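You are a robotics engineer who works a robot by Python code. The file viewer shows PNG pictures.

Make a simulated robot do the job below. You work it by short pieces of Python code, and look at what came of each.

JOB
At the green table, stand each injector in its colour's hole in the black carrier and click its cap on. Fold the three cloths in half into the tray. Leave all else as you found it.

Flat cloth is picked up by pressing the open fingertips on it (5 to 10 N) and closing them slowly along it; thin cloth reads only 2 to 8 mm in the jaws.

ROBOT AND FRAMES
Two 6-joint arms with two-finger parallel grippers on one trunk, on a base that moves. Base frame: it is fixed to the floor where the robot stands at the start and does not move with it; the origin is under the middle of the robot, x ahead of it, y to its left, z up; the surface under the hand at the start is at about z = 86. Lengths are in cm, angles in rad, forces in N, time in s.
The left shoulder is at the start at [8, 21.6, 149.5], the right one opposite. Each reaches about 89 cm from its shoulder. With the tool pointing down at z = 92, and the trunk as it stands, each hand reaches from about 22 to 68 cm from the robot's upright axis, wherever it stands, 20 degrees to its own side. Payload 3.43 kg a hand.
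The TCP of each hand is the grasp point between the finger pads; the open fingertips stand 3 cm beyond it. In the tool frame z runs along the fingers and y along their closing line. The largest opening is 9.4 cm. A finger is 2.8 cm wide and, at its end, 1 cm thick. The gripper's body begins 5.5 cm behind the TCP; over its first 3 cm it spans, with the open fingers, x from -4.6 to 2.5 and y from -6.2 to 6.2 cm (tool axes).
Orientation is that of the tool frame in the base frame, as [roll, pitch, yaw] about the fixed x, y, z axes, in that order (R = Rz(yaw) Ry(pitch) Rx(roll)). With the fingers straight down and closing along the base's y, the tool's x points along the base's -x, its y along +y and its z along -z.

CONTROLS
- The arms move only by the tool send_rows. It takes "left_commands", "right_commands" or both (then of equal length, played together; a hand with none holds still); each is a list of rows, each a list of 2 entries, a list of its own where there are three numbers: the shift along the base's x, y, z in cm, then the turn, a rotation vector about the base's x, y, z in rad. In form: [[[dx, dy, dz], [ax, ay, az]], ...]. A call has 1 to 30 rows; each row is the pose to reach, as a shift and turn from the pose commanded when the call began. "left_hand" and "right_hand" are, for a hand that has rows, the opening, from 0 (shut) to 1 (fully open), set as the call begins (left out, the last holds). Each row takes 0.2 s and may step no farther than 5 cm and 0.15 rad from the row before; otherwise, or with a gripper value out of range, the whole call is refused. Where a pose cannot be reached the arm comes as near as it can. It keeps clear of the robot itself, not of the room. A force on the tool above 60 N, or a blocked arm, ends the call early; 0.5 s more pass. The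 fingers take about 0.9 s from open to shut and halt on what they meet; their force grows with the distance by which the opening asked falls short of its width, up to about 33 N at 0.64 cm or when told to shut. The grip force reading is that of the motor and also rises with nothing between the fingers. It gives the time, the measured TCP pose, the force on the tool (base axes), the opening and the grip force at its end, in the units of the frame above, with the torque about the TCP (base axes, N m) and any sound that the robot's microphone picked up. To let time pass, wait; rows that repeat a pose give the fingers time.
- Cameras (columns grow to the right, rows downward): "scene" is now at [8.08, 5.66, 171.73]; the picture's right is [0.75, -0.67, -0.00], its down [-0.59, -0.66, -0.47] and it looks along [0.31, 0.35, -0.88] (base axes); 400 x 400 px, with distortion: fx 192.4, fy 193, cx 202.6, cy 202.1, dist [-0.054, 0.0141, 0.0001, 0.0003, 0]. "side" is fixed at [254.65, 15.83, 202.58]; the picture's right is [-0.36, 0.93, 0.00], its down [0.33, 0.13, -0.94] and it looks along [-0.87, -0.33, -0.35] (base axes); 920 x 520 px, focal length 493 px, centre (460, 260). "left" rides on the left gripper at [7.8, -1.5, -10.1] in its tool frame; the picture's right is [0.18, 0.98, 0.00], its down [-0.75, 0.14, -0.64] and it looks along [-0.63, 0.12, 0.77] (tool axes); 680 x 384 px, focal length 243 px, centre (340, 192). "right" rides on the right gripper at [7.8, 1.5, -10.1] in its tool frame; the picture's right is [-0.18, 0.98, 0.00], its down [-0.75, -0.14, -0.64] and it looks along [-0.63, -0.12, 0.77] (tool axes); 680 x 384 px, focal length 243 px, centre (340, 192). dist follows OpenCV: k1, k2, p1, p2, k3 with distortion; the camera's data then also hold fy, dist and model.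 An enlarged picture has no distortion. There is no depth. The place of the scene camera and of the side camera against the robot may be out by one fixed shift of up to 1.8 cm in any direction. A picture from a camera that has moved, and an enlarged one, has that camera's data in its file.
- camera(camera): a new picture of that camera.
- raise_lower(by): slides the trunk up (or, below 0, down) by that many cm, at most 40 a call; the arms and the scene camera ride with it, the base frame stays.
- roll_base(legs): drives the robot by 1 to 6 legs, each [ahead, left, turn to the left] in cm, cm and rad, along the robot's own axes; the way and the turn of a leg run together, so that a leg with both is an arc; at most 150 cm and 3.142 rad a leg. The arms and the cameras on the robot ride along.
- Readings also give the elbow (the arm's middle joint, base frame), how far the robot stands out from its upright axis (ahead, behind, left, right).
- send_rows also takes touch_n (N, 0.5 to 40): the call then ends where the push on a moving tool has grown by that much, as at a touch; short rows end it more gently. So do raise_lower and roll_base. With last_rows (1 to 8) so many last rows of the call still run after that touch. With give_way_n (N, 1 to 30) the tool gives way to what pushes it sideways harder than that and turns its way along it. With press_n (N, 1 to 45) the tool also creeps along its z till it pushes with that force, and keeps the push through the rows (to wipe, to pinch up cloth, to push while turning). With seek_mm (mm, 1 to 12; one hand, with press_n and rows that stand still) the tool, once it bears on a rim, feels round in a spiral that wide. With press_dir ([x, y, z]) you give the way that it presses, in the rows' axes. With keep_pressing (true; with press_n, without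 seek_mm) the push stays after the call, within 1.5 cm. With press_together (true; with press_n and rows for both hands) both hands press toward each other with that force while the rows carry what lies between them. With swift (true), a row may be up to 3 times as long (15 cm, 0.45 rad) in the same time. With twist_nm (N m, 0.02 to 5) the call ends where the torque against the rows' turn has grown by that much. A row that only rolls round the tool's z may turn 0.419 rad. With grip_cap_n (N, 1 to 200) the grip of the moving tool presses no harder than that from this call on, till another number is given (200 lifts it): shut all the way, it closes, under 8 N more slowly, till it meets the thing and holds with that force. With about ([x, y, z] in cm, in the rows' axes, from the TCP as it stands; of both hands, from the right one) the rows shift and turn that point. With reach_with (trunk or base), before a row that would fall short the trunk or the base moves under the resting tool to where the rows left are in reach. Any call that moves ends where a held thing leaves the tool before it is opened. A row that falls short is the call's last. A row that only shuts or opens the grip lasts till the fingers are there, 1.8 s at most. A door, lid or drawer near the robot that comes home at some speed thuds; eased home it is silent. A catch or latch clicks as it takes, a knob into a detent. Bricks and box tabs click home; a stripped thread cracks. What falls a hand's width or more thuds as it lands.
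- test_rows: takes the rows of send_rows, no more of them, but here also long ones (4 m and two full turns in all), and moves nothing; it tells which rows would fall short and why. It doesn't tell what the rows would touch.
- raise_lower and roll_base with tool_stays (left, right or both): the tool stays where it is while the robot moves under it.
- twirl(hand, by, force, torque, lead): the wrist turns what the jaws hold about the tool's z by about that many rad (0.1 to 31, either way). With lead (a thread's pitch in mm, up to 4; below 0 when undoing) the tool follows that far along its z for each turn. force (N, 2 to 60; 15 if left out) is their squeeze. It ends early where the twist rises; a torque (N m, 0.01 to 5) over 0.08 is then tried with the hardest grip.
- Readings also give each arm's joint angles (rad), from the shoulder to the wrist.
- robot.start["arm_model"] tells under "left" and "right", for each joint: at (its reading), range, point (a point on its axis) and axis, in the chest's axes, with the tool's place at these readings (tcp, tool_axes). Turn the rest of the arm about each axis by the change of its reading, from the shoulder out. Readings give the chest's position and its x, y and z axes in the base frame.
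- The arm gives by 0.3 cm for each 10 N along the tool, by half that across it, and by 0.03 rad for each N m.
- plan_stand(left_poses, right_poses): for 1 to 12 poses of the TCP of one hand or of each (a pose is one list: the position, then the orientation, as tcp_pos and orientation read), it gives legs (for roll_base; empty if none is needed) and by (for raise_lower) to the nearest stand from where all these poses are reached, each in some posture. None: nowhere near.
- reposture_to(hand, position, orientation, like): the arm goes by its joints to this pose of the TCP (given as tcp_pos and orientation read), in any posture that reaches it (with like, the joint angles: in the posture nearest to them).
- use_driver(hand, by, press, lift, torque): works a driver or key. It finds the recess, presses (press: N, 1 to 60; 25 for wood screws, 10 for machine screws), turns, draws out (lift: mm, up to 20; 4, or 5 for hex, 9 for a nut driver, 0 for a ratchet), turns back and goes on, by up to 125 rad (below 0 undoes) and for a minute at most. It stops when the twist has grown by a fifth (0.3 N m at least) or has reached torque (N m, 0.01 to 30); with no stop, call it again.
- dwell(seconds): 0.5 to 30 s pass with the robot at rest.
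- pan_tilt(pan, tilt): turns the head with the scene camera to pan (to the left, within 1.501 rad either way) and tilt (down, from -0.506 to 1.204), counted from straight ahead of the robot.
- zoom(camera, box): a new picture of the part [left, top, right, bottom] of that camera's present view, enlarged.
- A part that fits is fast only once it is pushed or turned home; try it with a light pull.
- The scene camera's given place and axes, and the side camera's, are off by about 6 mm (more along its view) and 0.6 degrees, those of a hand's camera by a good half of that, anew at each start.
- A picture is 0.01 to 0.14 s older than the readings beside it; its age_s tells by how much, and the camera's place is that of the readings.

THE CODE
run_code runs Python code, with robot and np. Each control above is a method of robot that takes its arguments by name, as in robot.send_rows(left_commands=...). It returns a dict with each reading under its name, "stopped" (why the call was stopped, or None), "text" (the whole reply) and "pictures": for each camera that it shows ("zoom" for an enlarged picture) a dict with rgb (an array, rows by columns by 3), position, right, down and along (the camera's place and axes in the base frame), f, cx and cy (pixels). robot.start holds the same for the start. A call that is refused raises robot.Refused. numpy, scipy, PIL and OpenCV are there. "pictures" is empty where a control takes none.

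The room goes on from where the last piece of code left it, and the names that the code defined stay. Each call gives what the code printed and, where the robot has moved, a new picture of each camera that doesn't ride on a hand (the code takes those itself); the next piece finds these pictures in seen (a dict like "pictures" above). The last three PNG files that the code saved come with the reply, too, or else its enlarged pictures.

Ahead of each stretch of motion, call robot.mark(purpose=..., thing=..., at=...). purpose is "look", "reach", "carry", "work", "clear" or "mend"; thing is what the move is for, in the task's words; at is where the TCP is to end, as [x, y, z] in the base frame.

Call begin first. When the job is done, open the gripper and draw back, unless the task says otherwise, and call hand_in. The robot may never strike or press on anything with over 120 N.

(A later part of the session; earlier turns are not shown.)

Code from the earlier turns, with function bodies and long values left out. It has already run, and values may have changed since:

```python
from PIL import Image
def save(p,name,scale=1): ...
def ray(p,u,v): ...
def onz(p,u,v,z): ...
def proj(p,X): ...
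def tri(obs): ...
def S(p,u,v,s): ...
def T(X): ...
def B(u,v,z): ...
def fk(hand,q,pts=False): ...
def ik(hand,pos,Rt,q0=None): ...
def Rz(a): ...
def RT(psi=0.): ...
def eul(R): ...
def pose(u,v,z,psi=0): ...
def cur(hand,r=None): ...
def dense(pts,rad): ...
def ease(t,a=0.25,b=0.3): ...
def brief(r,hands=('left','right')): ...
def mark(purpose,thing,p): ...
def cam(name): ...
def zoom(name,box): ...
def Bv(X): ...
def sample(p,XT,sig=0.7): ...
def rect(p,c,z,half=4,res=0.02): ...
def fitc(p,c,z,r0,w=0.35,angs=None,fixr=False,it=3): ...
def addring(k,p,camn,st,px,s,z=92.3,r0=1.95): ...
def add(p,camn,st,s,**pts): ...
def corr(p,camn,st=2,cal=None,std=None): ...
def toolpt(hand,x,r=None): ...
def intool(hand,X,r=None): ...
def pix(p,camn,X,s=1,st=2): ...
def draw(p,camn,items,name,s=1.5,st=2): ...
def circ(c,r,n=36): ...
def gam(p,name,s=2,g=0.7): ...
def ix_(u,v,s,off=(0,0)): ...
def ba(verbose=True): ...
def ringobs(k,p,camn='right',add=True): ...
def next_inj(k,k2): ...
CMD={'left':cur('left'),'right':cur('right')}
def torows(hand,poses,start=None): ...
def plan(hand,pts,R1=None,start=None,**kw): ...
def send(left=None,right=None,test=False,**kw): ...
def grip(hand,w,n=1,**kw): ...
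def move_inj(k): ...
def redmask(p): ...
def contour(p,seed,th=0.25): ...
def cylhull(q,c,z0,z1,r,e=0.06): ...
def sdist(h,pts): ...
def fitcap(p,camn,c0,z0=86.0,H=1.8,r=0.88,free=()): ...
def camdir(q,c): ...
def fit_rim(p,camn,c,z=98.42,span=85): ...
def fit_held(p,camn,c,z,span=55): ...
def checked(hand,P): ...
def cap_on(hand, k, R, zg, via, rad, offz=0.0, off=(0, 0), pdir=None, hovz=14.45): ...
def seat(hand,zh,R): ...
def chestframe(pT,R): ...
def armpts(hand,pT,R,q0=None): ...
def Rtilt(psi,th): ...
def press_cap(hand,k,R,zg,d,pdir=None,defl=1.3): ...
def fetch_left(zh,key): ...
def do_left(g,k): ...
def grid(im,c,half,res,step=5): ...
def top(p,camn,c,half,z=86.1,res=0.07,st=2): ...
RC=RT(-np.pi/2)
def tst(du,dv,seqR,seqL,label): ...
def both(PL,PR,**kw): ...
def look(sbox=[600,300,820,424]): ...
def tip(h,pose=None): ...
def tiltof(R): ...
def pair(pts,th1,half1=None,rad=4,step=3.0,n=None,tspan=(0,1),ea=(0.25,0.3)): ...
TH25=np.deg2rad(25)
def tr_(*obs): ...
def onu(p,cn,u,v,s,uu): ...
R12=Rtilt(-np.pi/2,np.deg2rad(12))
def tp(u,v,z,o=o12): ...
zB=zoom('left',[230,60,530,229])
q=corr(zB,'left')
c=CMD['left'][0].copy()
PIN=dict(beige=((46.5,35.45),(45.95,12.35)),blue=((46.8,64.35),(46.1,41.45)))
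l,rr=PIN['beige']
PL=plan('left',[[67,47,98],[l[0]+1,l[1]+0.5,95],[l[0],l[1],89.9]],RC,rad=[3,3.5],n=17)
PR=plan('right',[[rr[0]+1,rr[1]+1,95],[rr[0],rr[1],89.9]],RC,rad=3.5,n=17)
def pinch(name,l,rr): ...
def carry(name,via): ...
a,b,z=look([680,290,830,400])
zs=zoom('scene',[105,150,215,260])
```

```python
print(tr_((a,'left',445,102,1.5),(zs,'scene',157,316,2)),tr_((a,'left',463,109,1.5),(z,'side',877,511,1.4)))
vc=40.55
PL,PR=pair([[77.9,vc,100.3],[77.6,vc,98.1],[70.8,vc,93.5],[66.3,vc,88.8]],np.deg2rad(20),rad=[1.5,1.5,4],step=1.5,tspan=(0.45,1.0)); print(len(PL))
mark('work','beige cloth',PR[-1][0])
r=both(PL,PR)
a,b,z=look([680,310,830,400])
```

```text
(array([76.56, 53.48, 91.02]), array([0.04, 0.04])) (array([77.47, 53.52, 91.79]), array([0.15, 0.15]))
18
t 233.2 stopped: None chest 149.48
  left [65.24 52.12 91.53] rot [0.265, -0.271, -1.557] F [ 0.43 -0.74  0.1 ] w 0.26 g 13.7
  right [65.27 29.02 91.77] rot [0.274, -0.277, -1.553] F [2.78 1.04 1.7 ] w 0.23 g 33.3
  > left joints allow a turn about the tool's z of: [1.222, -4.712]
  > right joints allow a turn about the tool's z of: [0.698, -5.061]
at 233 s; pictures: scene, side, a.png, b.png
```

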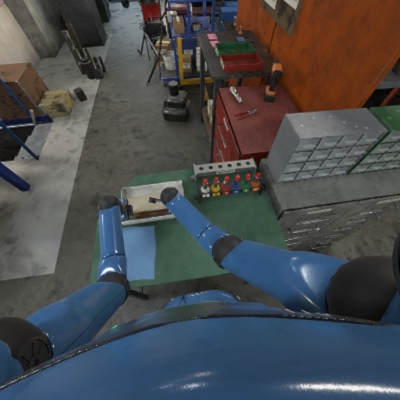

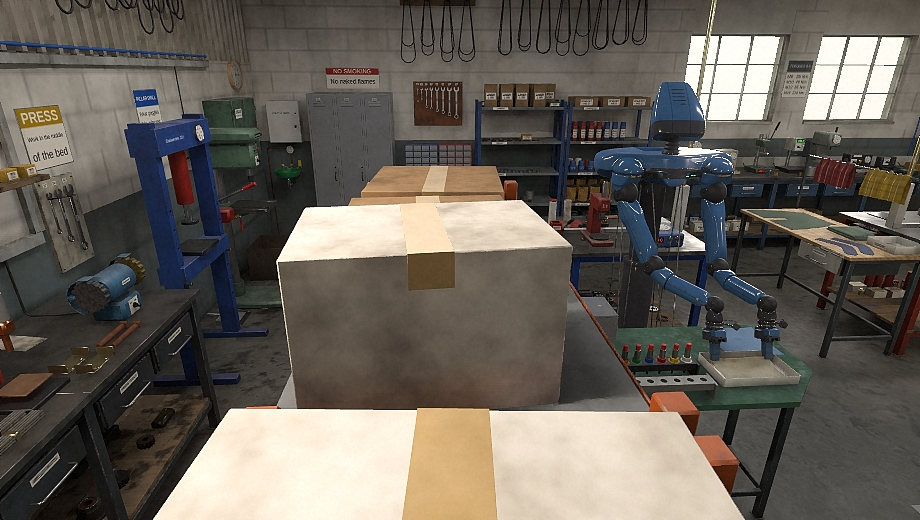

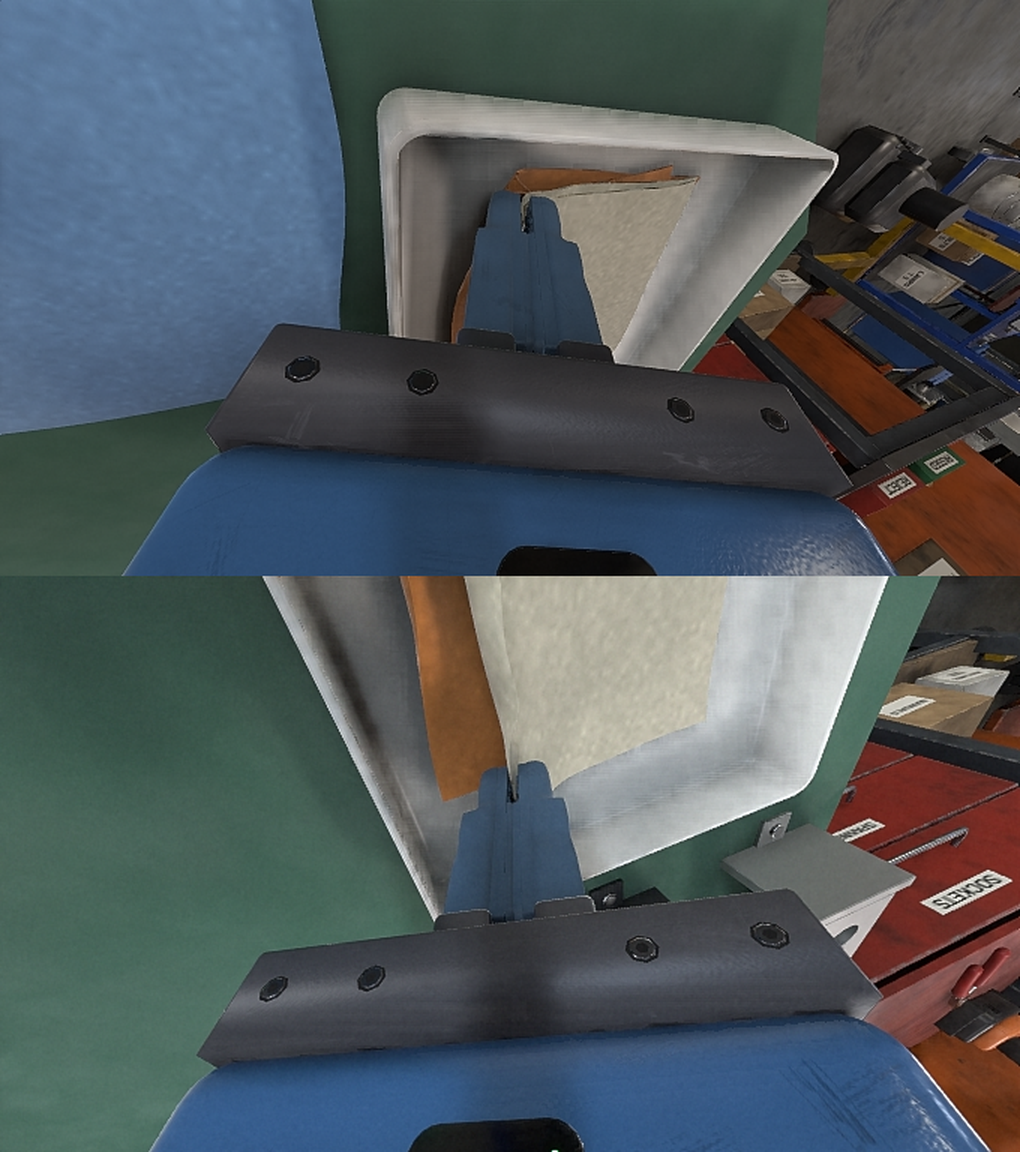

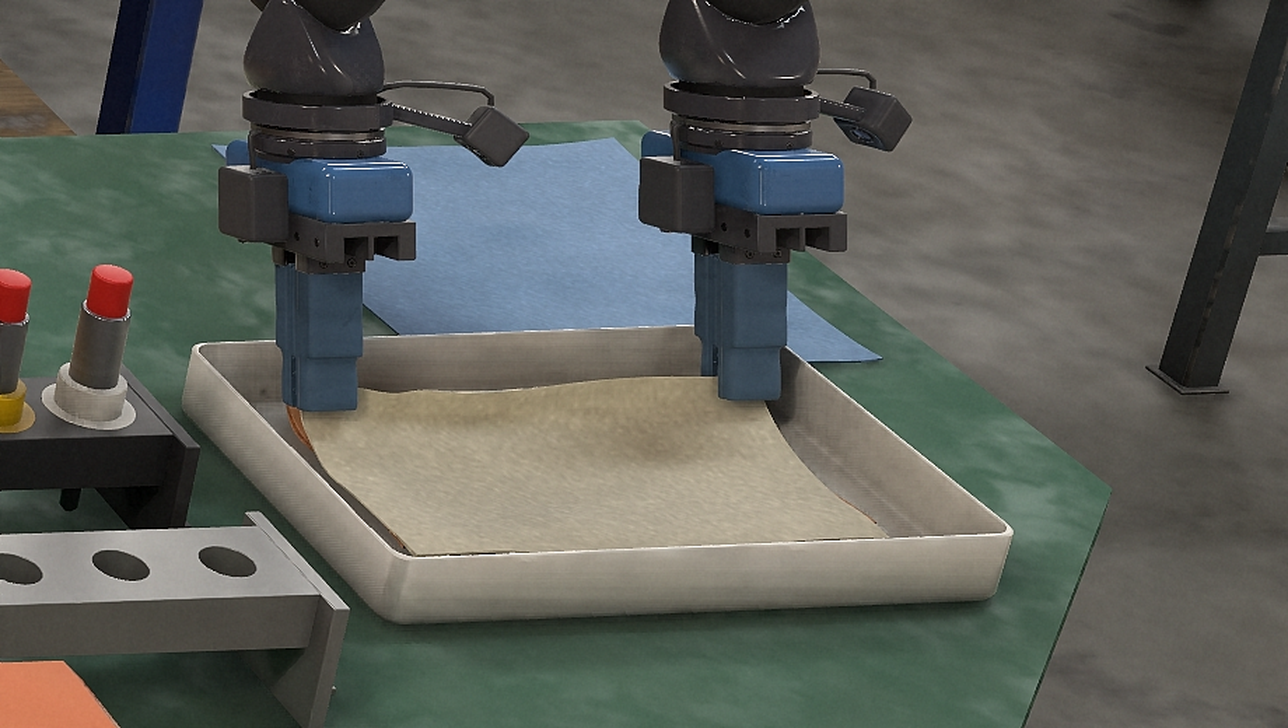

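```python
mark('clear','beige cloth',CMD['right'][0]+[-3,2,5])
r=send(left=[CMD['left']],right=[CMD['right']],lh=2.4,rh=2.4)
PL,PR=pair([[65.3,vc,89.7],[64.6,vc,92.5],[61.5,vc+1.5,94.2]],np.deg2rad(14),rad=[0.8,1.5],n=7)
r=both(PL,PR)
a,b,z=look([690,330,820,400])
zs=zoom('scene',[110,165,200,255]); Image.fromarray(top(zs,'scene',(71.2,40.3),(12,18),z=87.3,res=0.035)).save('c.png')
```

```text
t 234.2 stopped: None chest 149.48
  left [65.26 52.13 91.61] rot [0.265, -0.271, -1.557] F [0.12 0.5  0.  ] w 2.38 g 0.0
  right [65.29 29.02 91.74] rot [0.274, -0.277, -1.553] F [ 3.72 -0.04  2.9 ] w 2.44 g 0.1
  > left joints allow a turn about the tool's z of: [1.222, -4.712]
  > right joints allow a turn about the tool's z of: [0.698, -5.061]
t 236.1 stopped: None chest 149.48
  left [60.71 53.56 97.07] rot [0.184, -0.192, -1.564] F [-0.52  0.79 -1.1 ] w 2.38 g 0.0
  right [60.76 30.49 97.21] rot [0.192, -0.192, -1.561] F [3.33 1.78 0.3 ] w 2.44 g 0.1
  > left joints allow a turn about the tool's z of: [1.222, -4.712]
  > right joints allow a turn about the tool's z of: [0.698, -5.061]
at 236 s; pictures: scene, side, a.png, b.png, c.png
```

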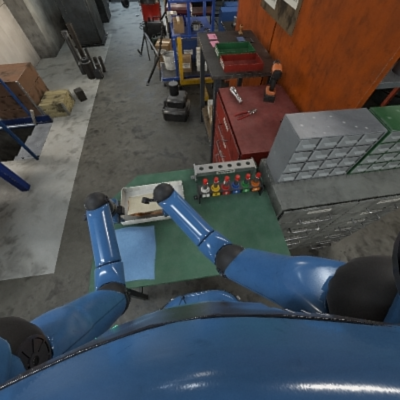

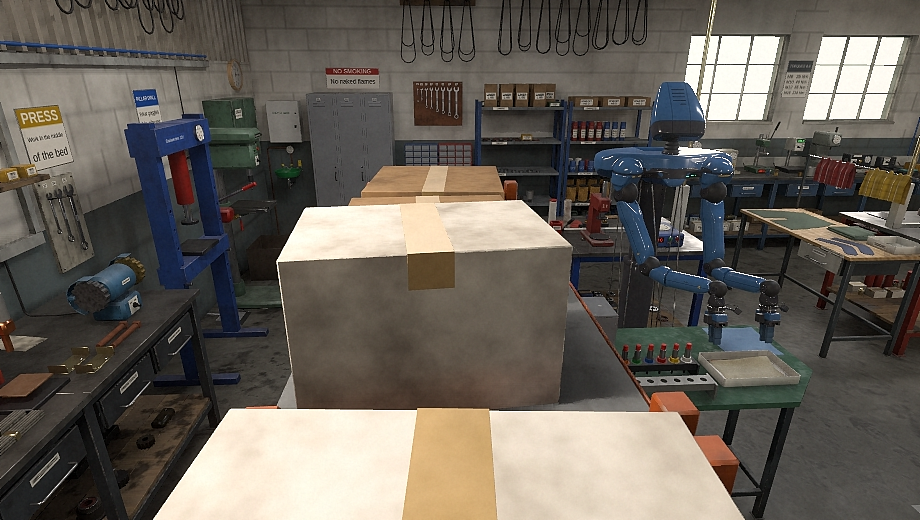

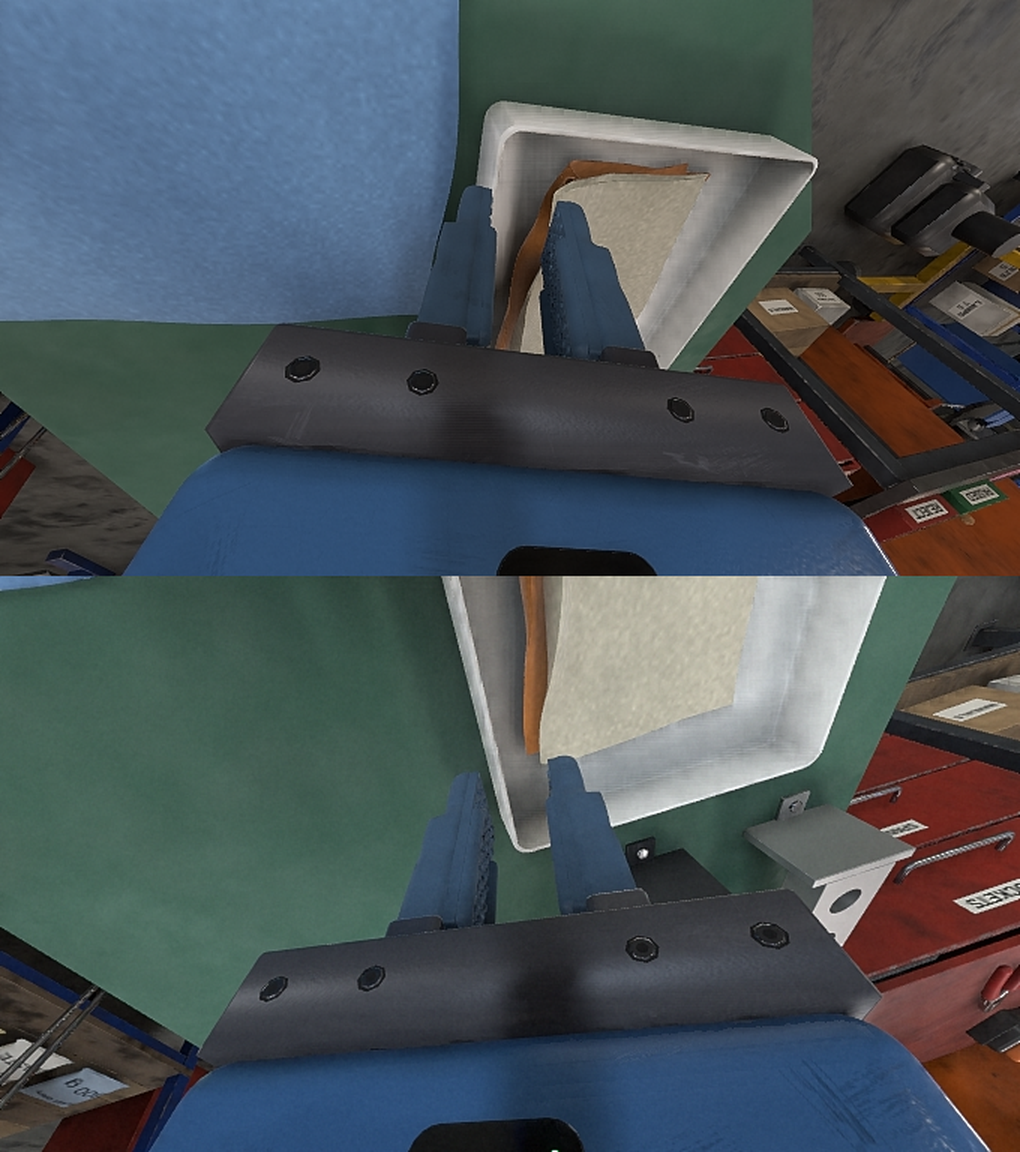

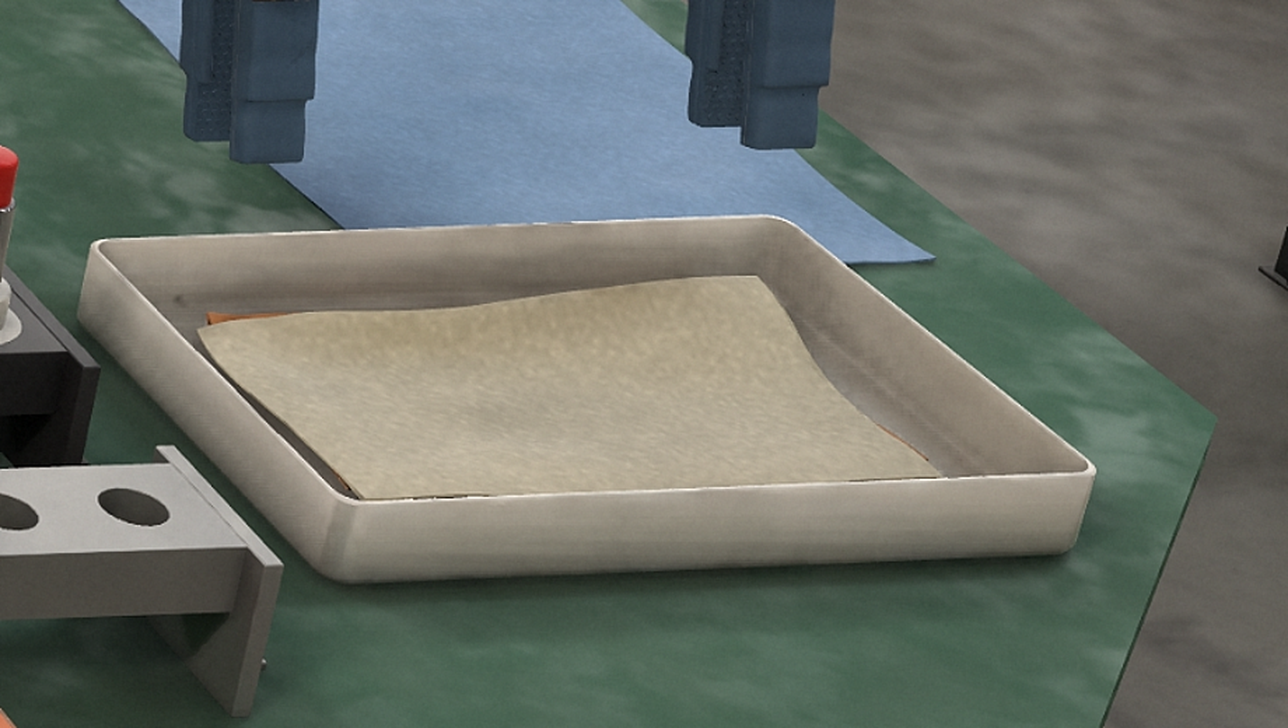

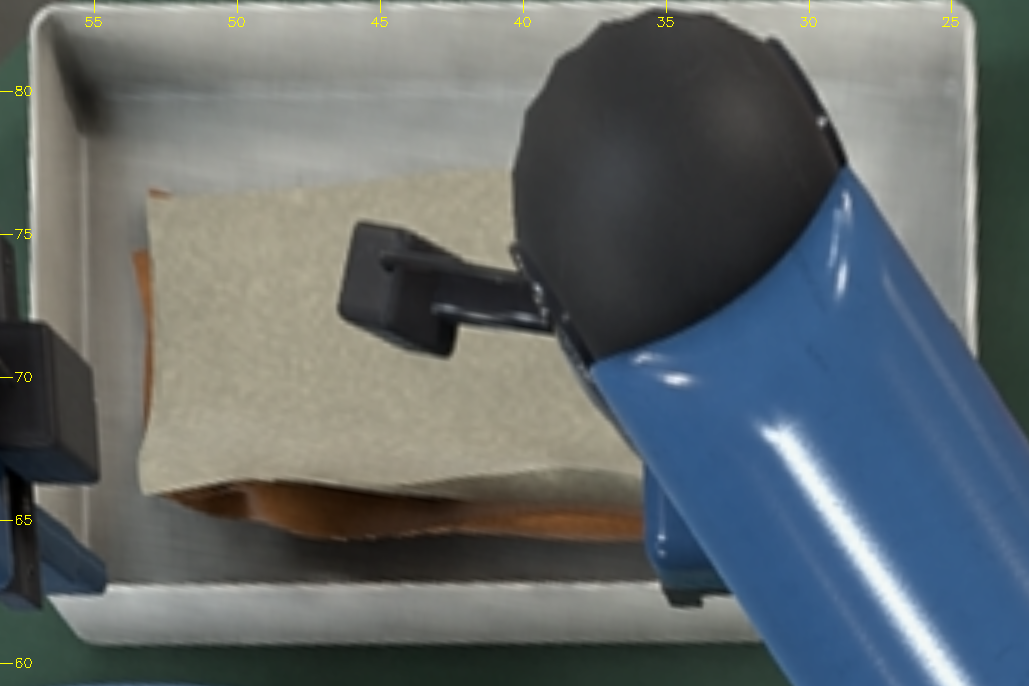

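```python
print('beige fold left end',tr_((a,'left',553,197,1.5),(z,'side',757,276,1.4)),'right end',tr_((b,'right',541,186,1.5),(z,'side',198,329,1.4)))
for h in ('left','right'): CMD[h]=(cur(h)[0],CMD[h][1])
l,rr=(46.95,64.3),(46.3,41.5)
PL=plan('left',[[l[0]+1,l[1]-0.7,95],[l[0],l[1],89.9]],RC,rad=3.5,n=11)
PR=plan('right',[[rr[0]+1,rr[1]-0.7,95],[rr[0],rr[1],89.9]],RC,rad=3.5,n=11)
mark('reach','blue cloth',[rr[0],rr[1],89.1])
r=both(PL,PR,lh=4.6,rh=4.6)
a,b,z=look([680,300,830,400])
zs=zoom('scene',[110,165,200,255]); Image.fromarray(top(zs,'scene',(71.2,40.3),(12,18),z=87.3,res=0.035)).save('c.png')
```

```text
beige fold left end (array([64.99, 52.52, 89.27]), array([0.06, 0.06])) right end (array([64.33, 28.22, 87.1 ]), array([0.01, 0.01]))
t 238.8 stopped: None chest 149.49
  left [46.92 64.32 89.86] rot [-0.011, 0.003, -1.574] F [-0.46  0.43 -0.2 ] w 4.55 g 0.1
  right [46.27 41.49 89.96] rot [0.001, 0.002, -1.57] F [0.48 2.75 2.1 ] w 4.65 g 0.1
  > left joints allow a turn about the tool's z of: [0.873, -5.061]
  > right joints allow a turn about the tool's z of: [0.524, -5.411]
at 239 s; pictures: scene, side, a.png, b.png, c.png
```

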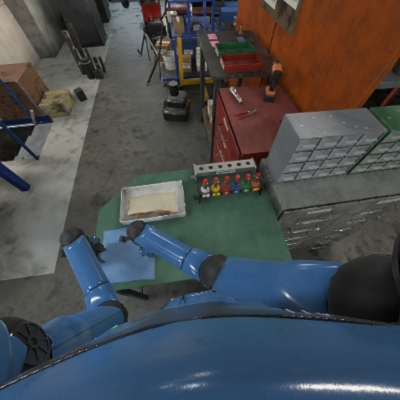

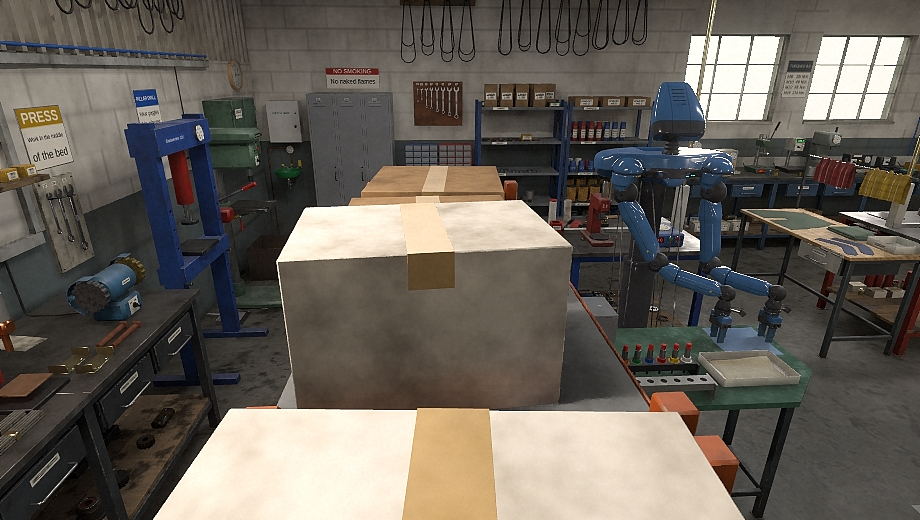

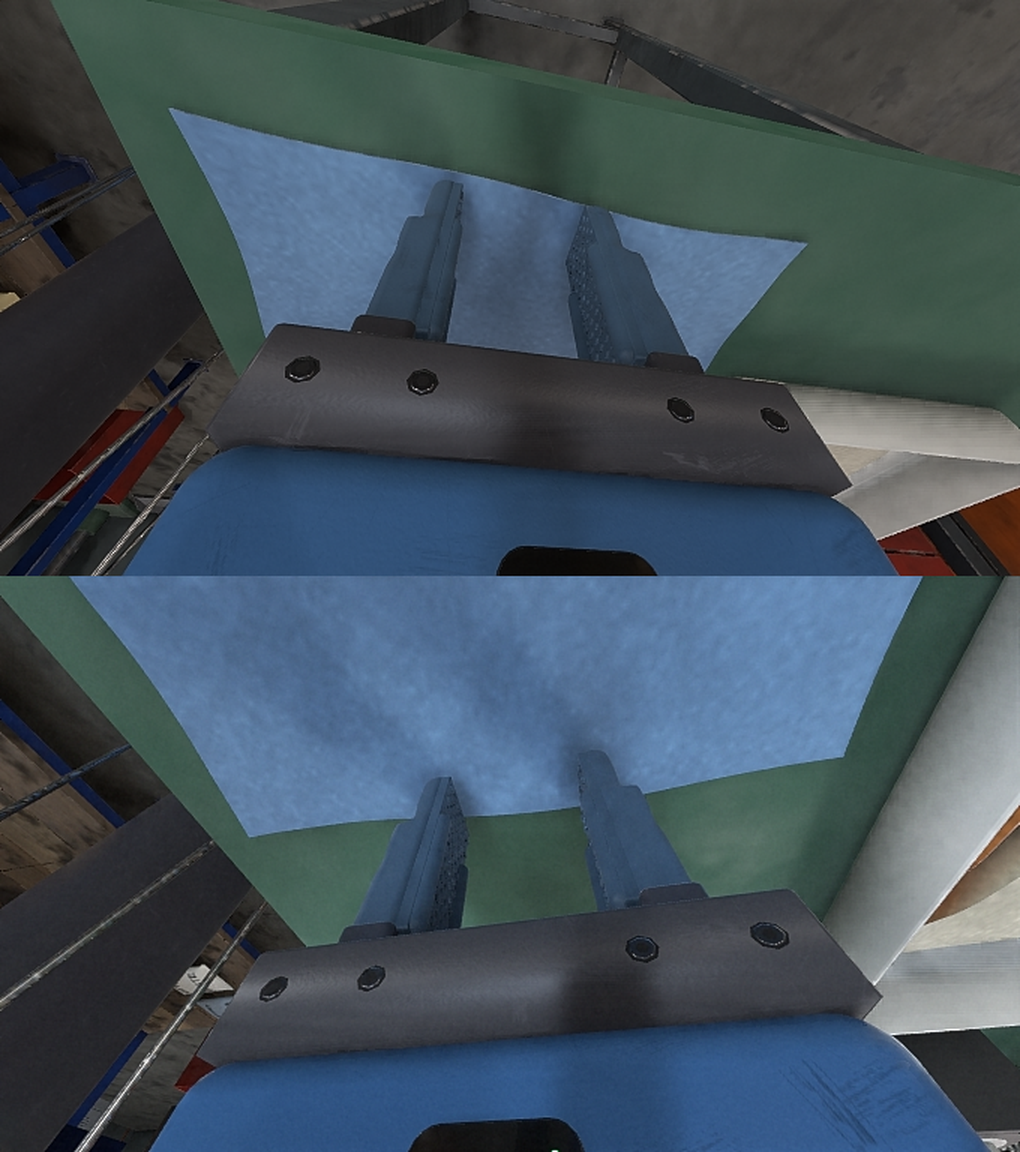

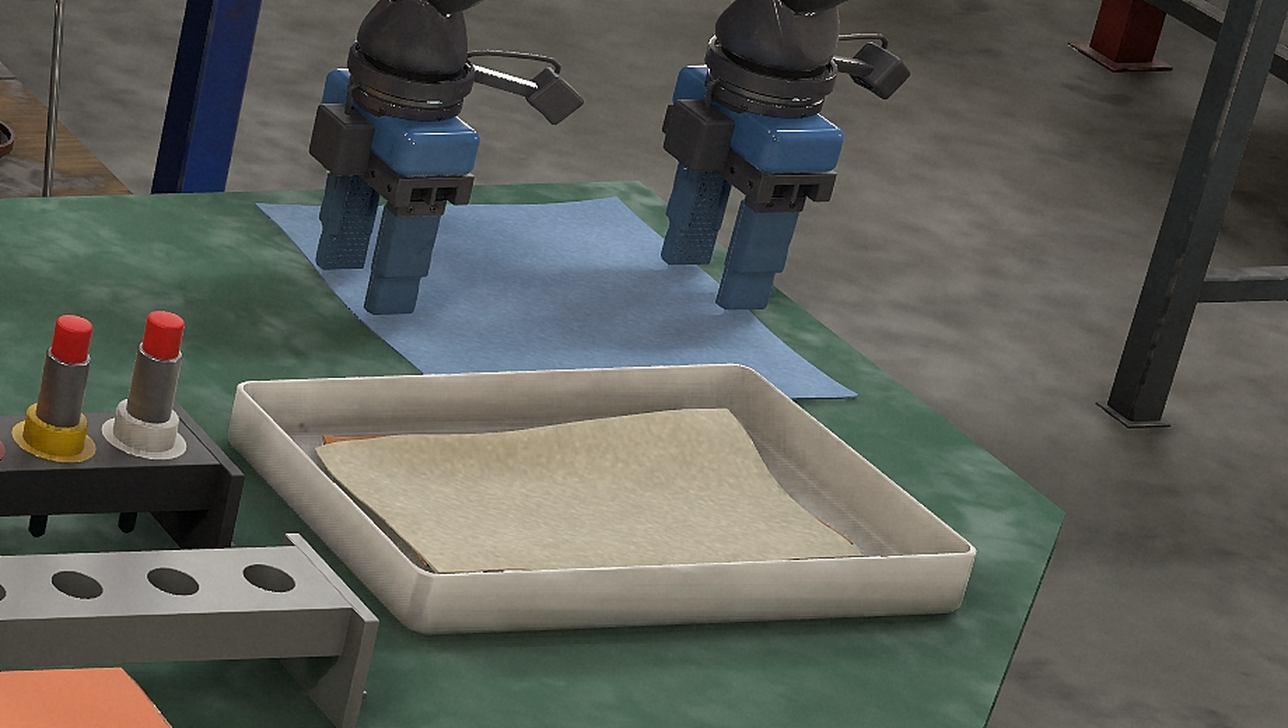

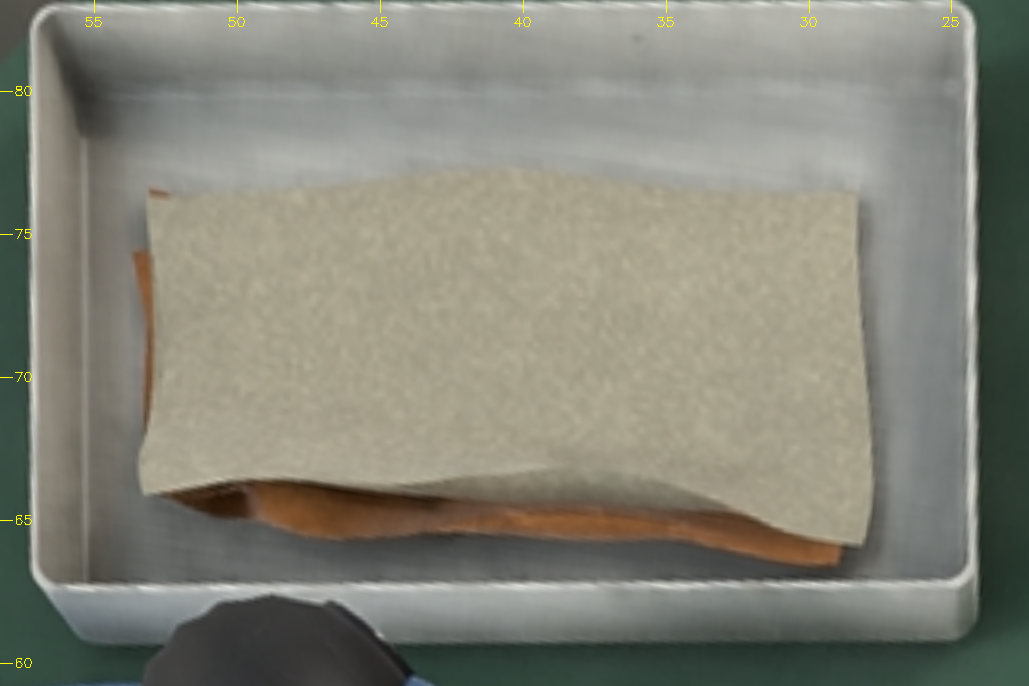

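```python
mid={}
for p,cn,qs in ((a,'left',[(170,107),(807,243),(440,171),(620,213)]),(b,'right',[(248,261),(844,180),(400,245),(660,216)])):
    X=[T(onz(corr(p,cn),*ix_(*q,1.5),86.1)) for q in qs]; print(cn,X,(X[0]+X[1])/2); mid[cn]=(X[0]+X[1])/2
r=pinch('blue',(mid['left'][0]-0.12,64.35),(mid['right'][0]-0.15,41.45))
a,b,z=look([680,300,810,374])
```

```text
left [array([34.12, 66.28, 86.1 ]), array([59.71, 65.4 , 86.1 ]), array([43.48, 65.71, 86.1 ]), array([51.  , 65.27, 86.1 ])] [46.91 65.84 86.1 ]
right [array([33.36, 41.17, 86.1 ]), array([59.02, 40.41, 86.1 ]), array([40.7 , 40.72, 86.1 ]), array([52.06, 40.1 , 86.1 ])] [46.19 40.79 86.1 ]
t 239.9 stopped: None chest 149.49
  left [46.84 64.34 89.18] rot [-0.004, -0.001, -1.576] F [-1.53 -0.95  9.7 ] w 4.55 g 0.2
  right [45.99 41.41 89.22] rot [0.003, 0.0, -1.57] F [0.67 0.03 3.2 ] w 4.65 g 0.1
  > left joints allow a turn about the tool's z of: [0.873, -5.061]
  > right joints allow a turn about the tool's z of: [0.524, -5.411]
t 245.1 stopped: None chest 149.49
  left [46.96 64.36 89.19] rot [-0.005, -0.003, -1.572] F [ 2.48 -0.58  7.4 ] w 0.26 g 7.8
  right [46.11 41.47 89.18] rot [0.008, -0.0, -1.57] F [1.1 1.7 8.1] w 0.3 g 6.8
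  > left joints allow a turn about the tool's z of: [0.873, -5.061]
  > right joints allow a turn about the tool's z of: [0.524, -5.411]
at 245 s; pictures: scene, side, a.png, b.png
```

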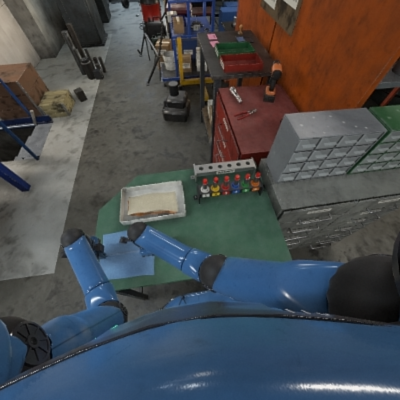

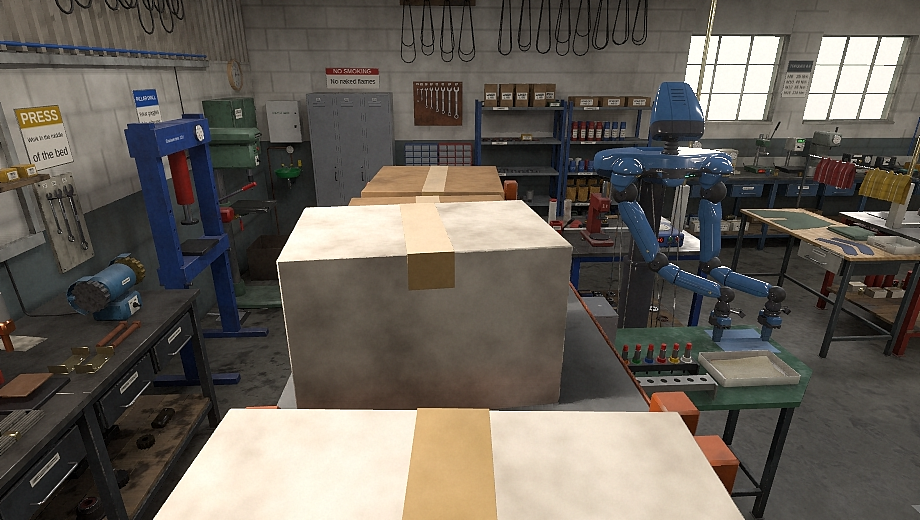

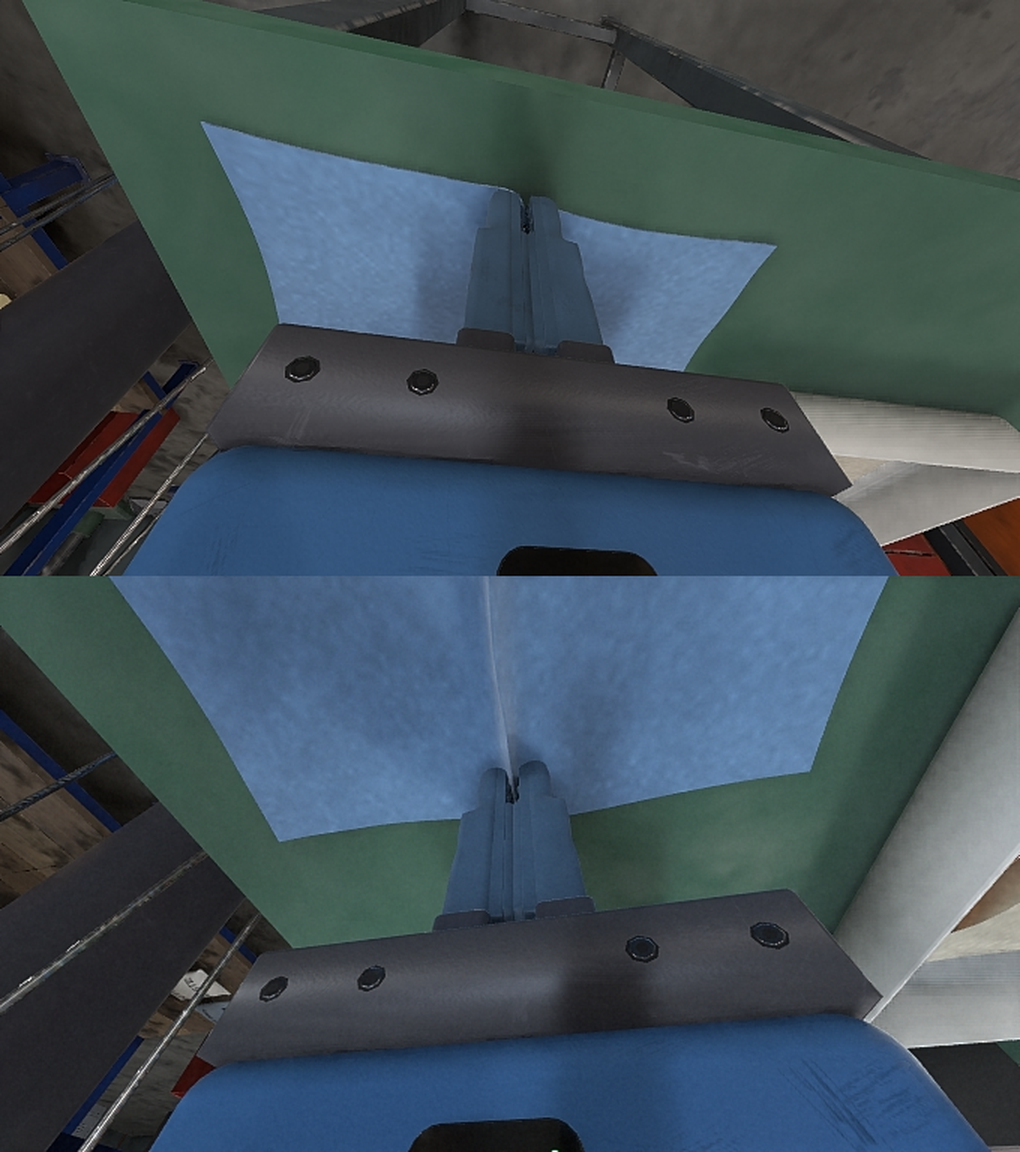

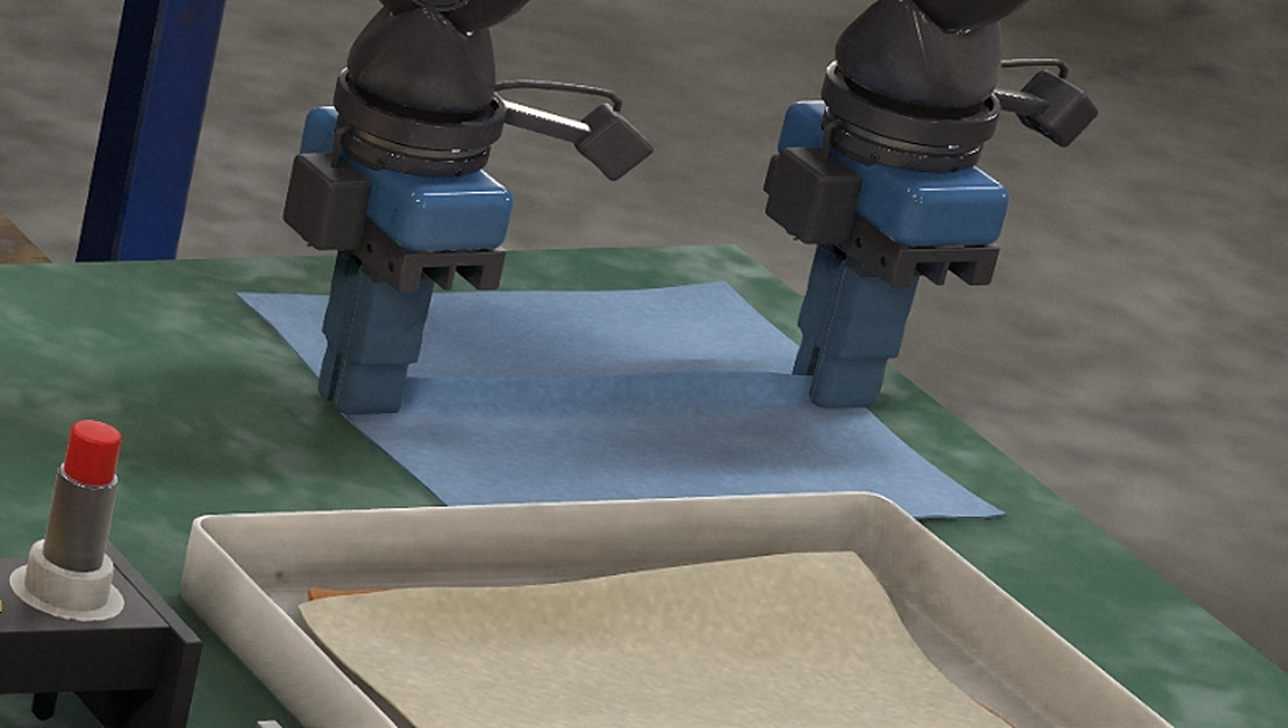

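```python
print(T(cur('left')[0]),T(cur('right')[0]))
print(tip('left'),tip('right'))
```

```text
[69.35 39.21 89.19] [59.12 18.72 89.18]
[46.96 64.34 86.19] [46.12 41.48 86.18]
at 245 s; pictures: none, as the robot has not moved
```

```python
r=carry('blue',[[55,46,102.3]])
print(r['text'])
a,b,z=look([680,290,830,400])
```

```text
11.454065871994974 [46.53 52.91 85.77]
22
t 250.0 stopped: None chest 149.48
  left [ 75.18  51.91 104.93] rot [0.334, -0.334, -1.545] F [-0.77  0.24 -1.7 ] w 0.23 g 32.8
  right [ 75.22  29.02 105.16] rot [0.338, -0.337, -1.541] F [3.36 1.11 0.6 ] w 0.26 g 7.0
  > left joints allow a turn about the tool's z of: [1.222, -4.712]
  > right joints allow a turn about the tool's z of: [0.873, -5.061]
clock: 250.0
left_tcp_pos: [47.02, 78.33, 104.93]
left_orientation: [2.716, 0.0, 1.997]
left_ft_force: [-0.8, -0.1, -1.7]
left_torque: [-0.31, -0.29, 0.17]
left_grip_width: 0.23
left_grasp_force: 32.8
left_joint angles: [0.124, 0.49, 0.0, 1.333, 0.052, -1.401, -1.693]
left_elbow: [12.2, 58.3, 119.29]
right_tcp_pos: [56.51, 57.5, 105.16]
right_orientation: [2.711, 0.0, 2.0]
right_ft_force: [2.6, 2.4, 0.6]
right_torque: [0.01, 0.57, 0.09]
right_grip_width: 0.26
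right_grasp_force: 7.0
right_joint angles: [-0.478, 0.696, 0.0, 0.983, -0.201, -1.297, 2.061]
right_elbow: [28.9, 28.8, 124.1]
left joints allow a turn about the tool's z of: [1.222, -4.712]
right joints allow a turn about the tool's z of: [0.873, -5.061]
trunk travel left (down, up): [-82.6, 1.4]
robot x, y, heading: [-3.67, 24.87, 0.421]
stands out: [70.0, 34.0, 38.0, 37.0]
chest position: [-3.44, 24.74, 149.48]
chest axes: [[0.9112, 0.412, -0.0005], [-0.412, 0.9112, -0.0001], [0.0004, 0.0003, 1.0]]
head pan, tilt: [-0.152, 1.049]
at 251 s; pictures: scene, side, a.png, b.png
```

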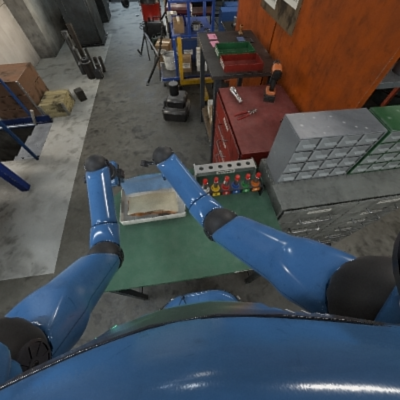

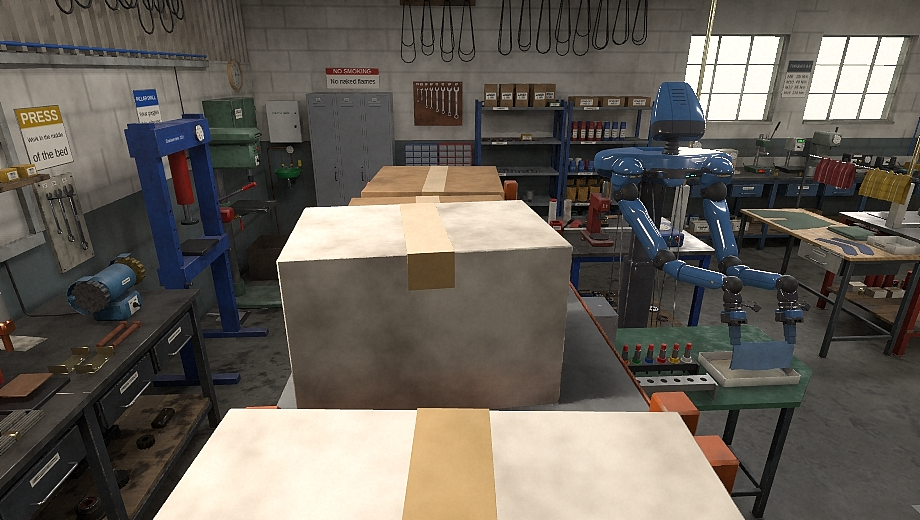

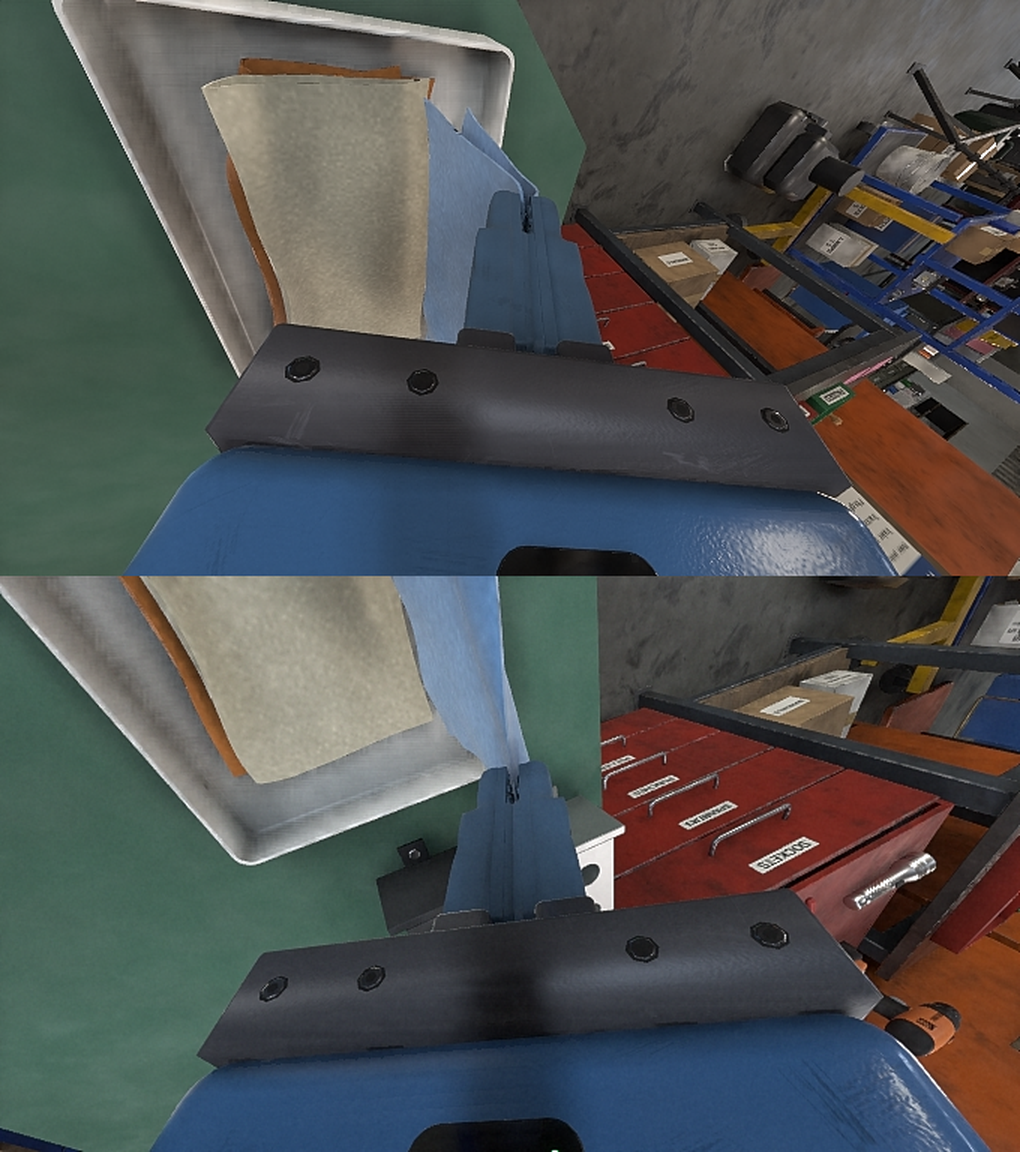

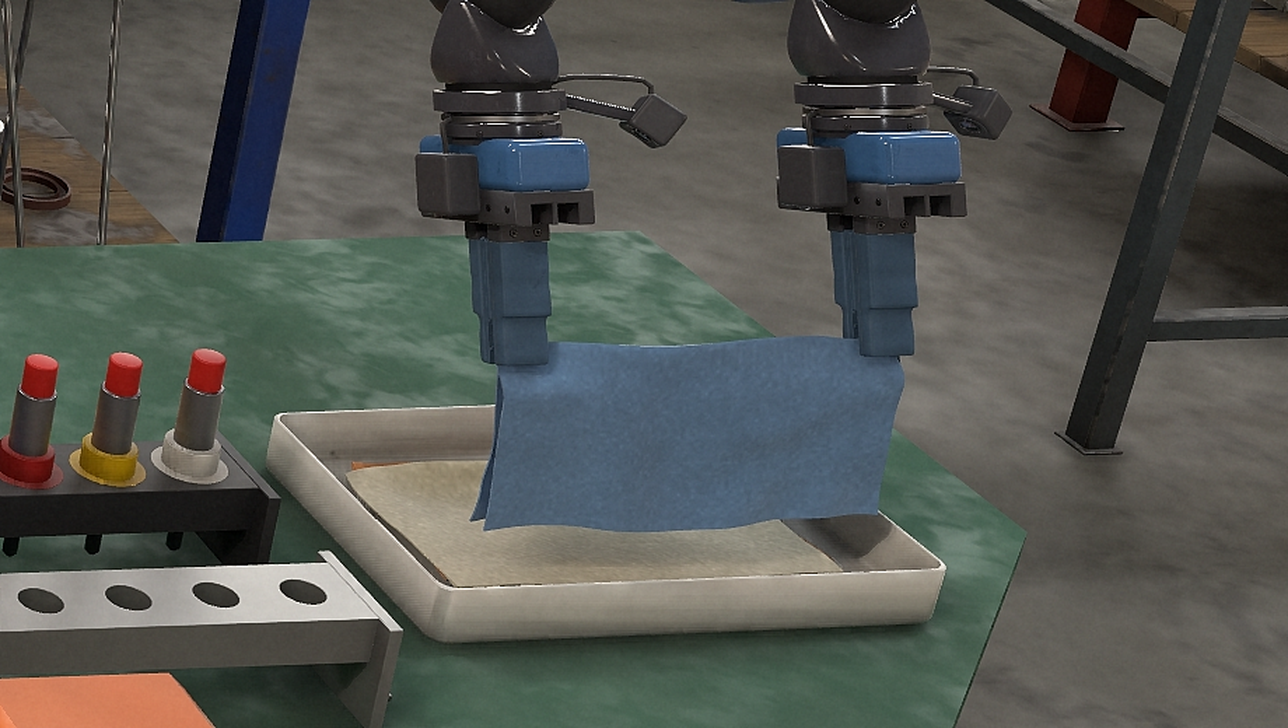

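```python
print(tip('left'),tip('right'))
vc=40.55
PL,PR=pair([[79.0,vc,100.3],[78.8,vc,98.2],[72.0,vc,93.7],[67.5,vc,89.2]],np.deg2rad(22),rad=[1.5,1.5,4],step=1.5,tspan=(0.45,1.0))
t=robot.test_rows(left_commands=torows('left',PL),right_commands=torows('right',PR)); print(len(PL),t['text'])
s=zoom('scene',[110,165,200,255]); save(s,'c.png',2)
```

```text
[ 76.45  51.91 102.21] [ 76.48  29.02 102.44]
18 every row is in reach
at 251 s; pictures: scene, side, c.png
```

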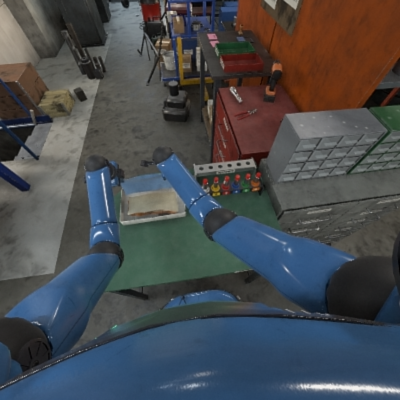

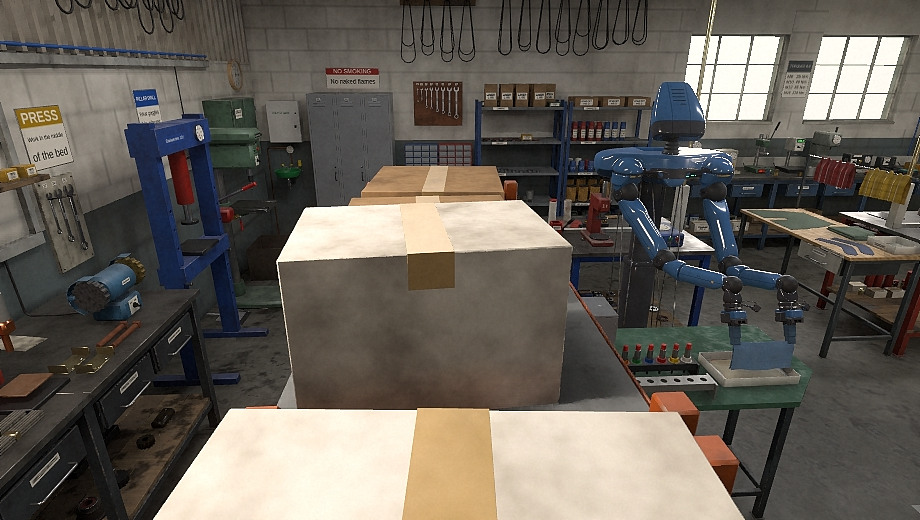

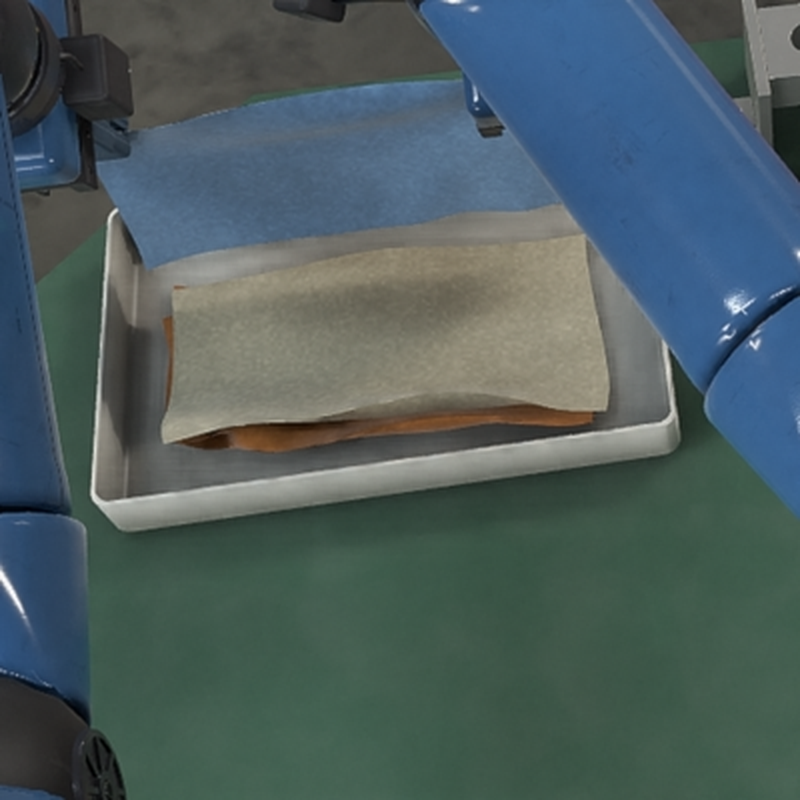

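```python
print('near-left', tr_((a,'left',426,99,1.5),(s,'scene',148,267,2)))
print('far-left', tr_((a,'left',470,108,1.5),(z,'side',878,513,1.4)))
print('right near', tr_((b,'right',478,768-576,1.5),(z,'side',470,520,1.4)))
print('right far', tr_((b,'right',527,758-576,1.5),(z,'side',484,531,1.4)))
```

```text
near-left (array([75.58, 53.38, 90.92]), array([0.07, 0.07]))
far-left (array([77.87, 53.41, 91.88]), array([0.03, 0.03]))
right near (array([77.9 , 26.8 , 92.77]), array([0.54, 0.54]))
right far (array([80.77, 26.29, 93.63]), array([0.08, 0.08]))
at 251 s; pictures: none, as the robot has not moved
```

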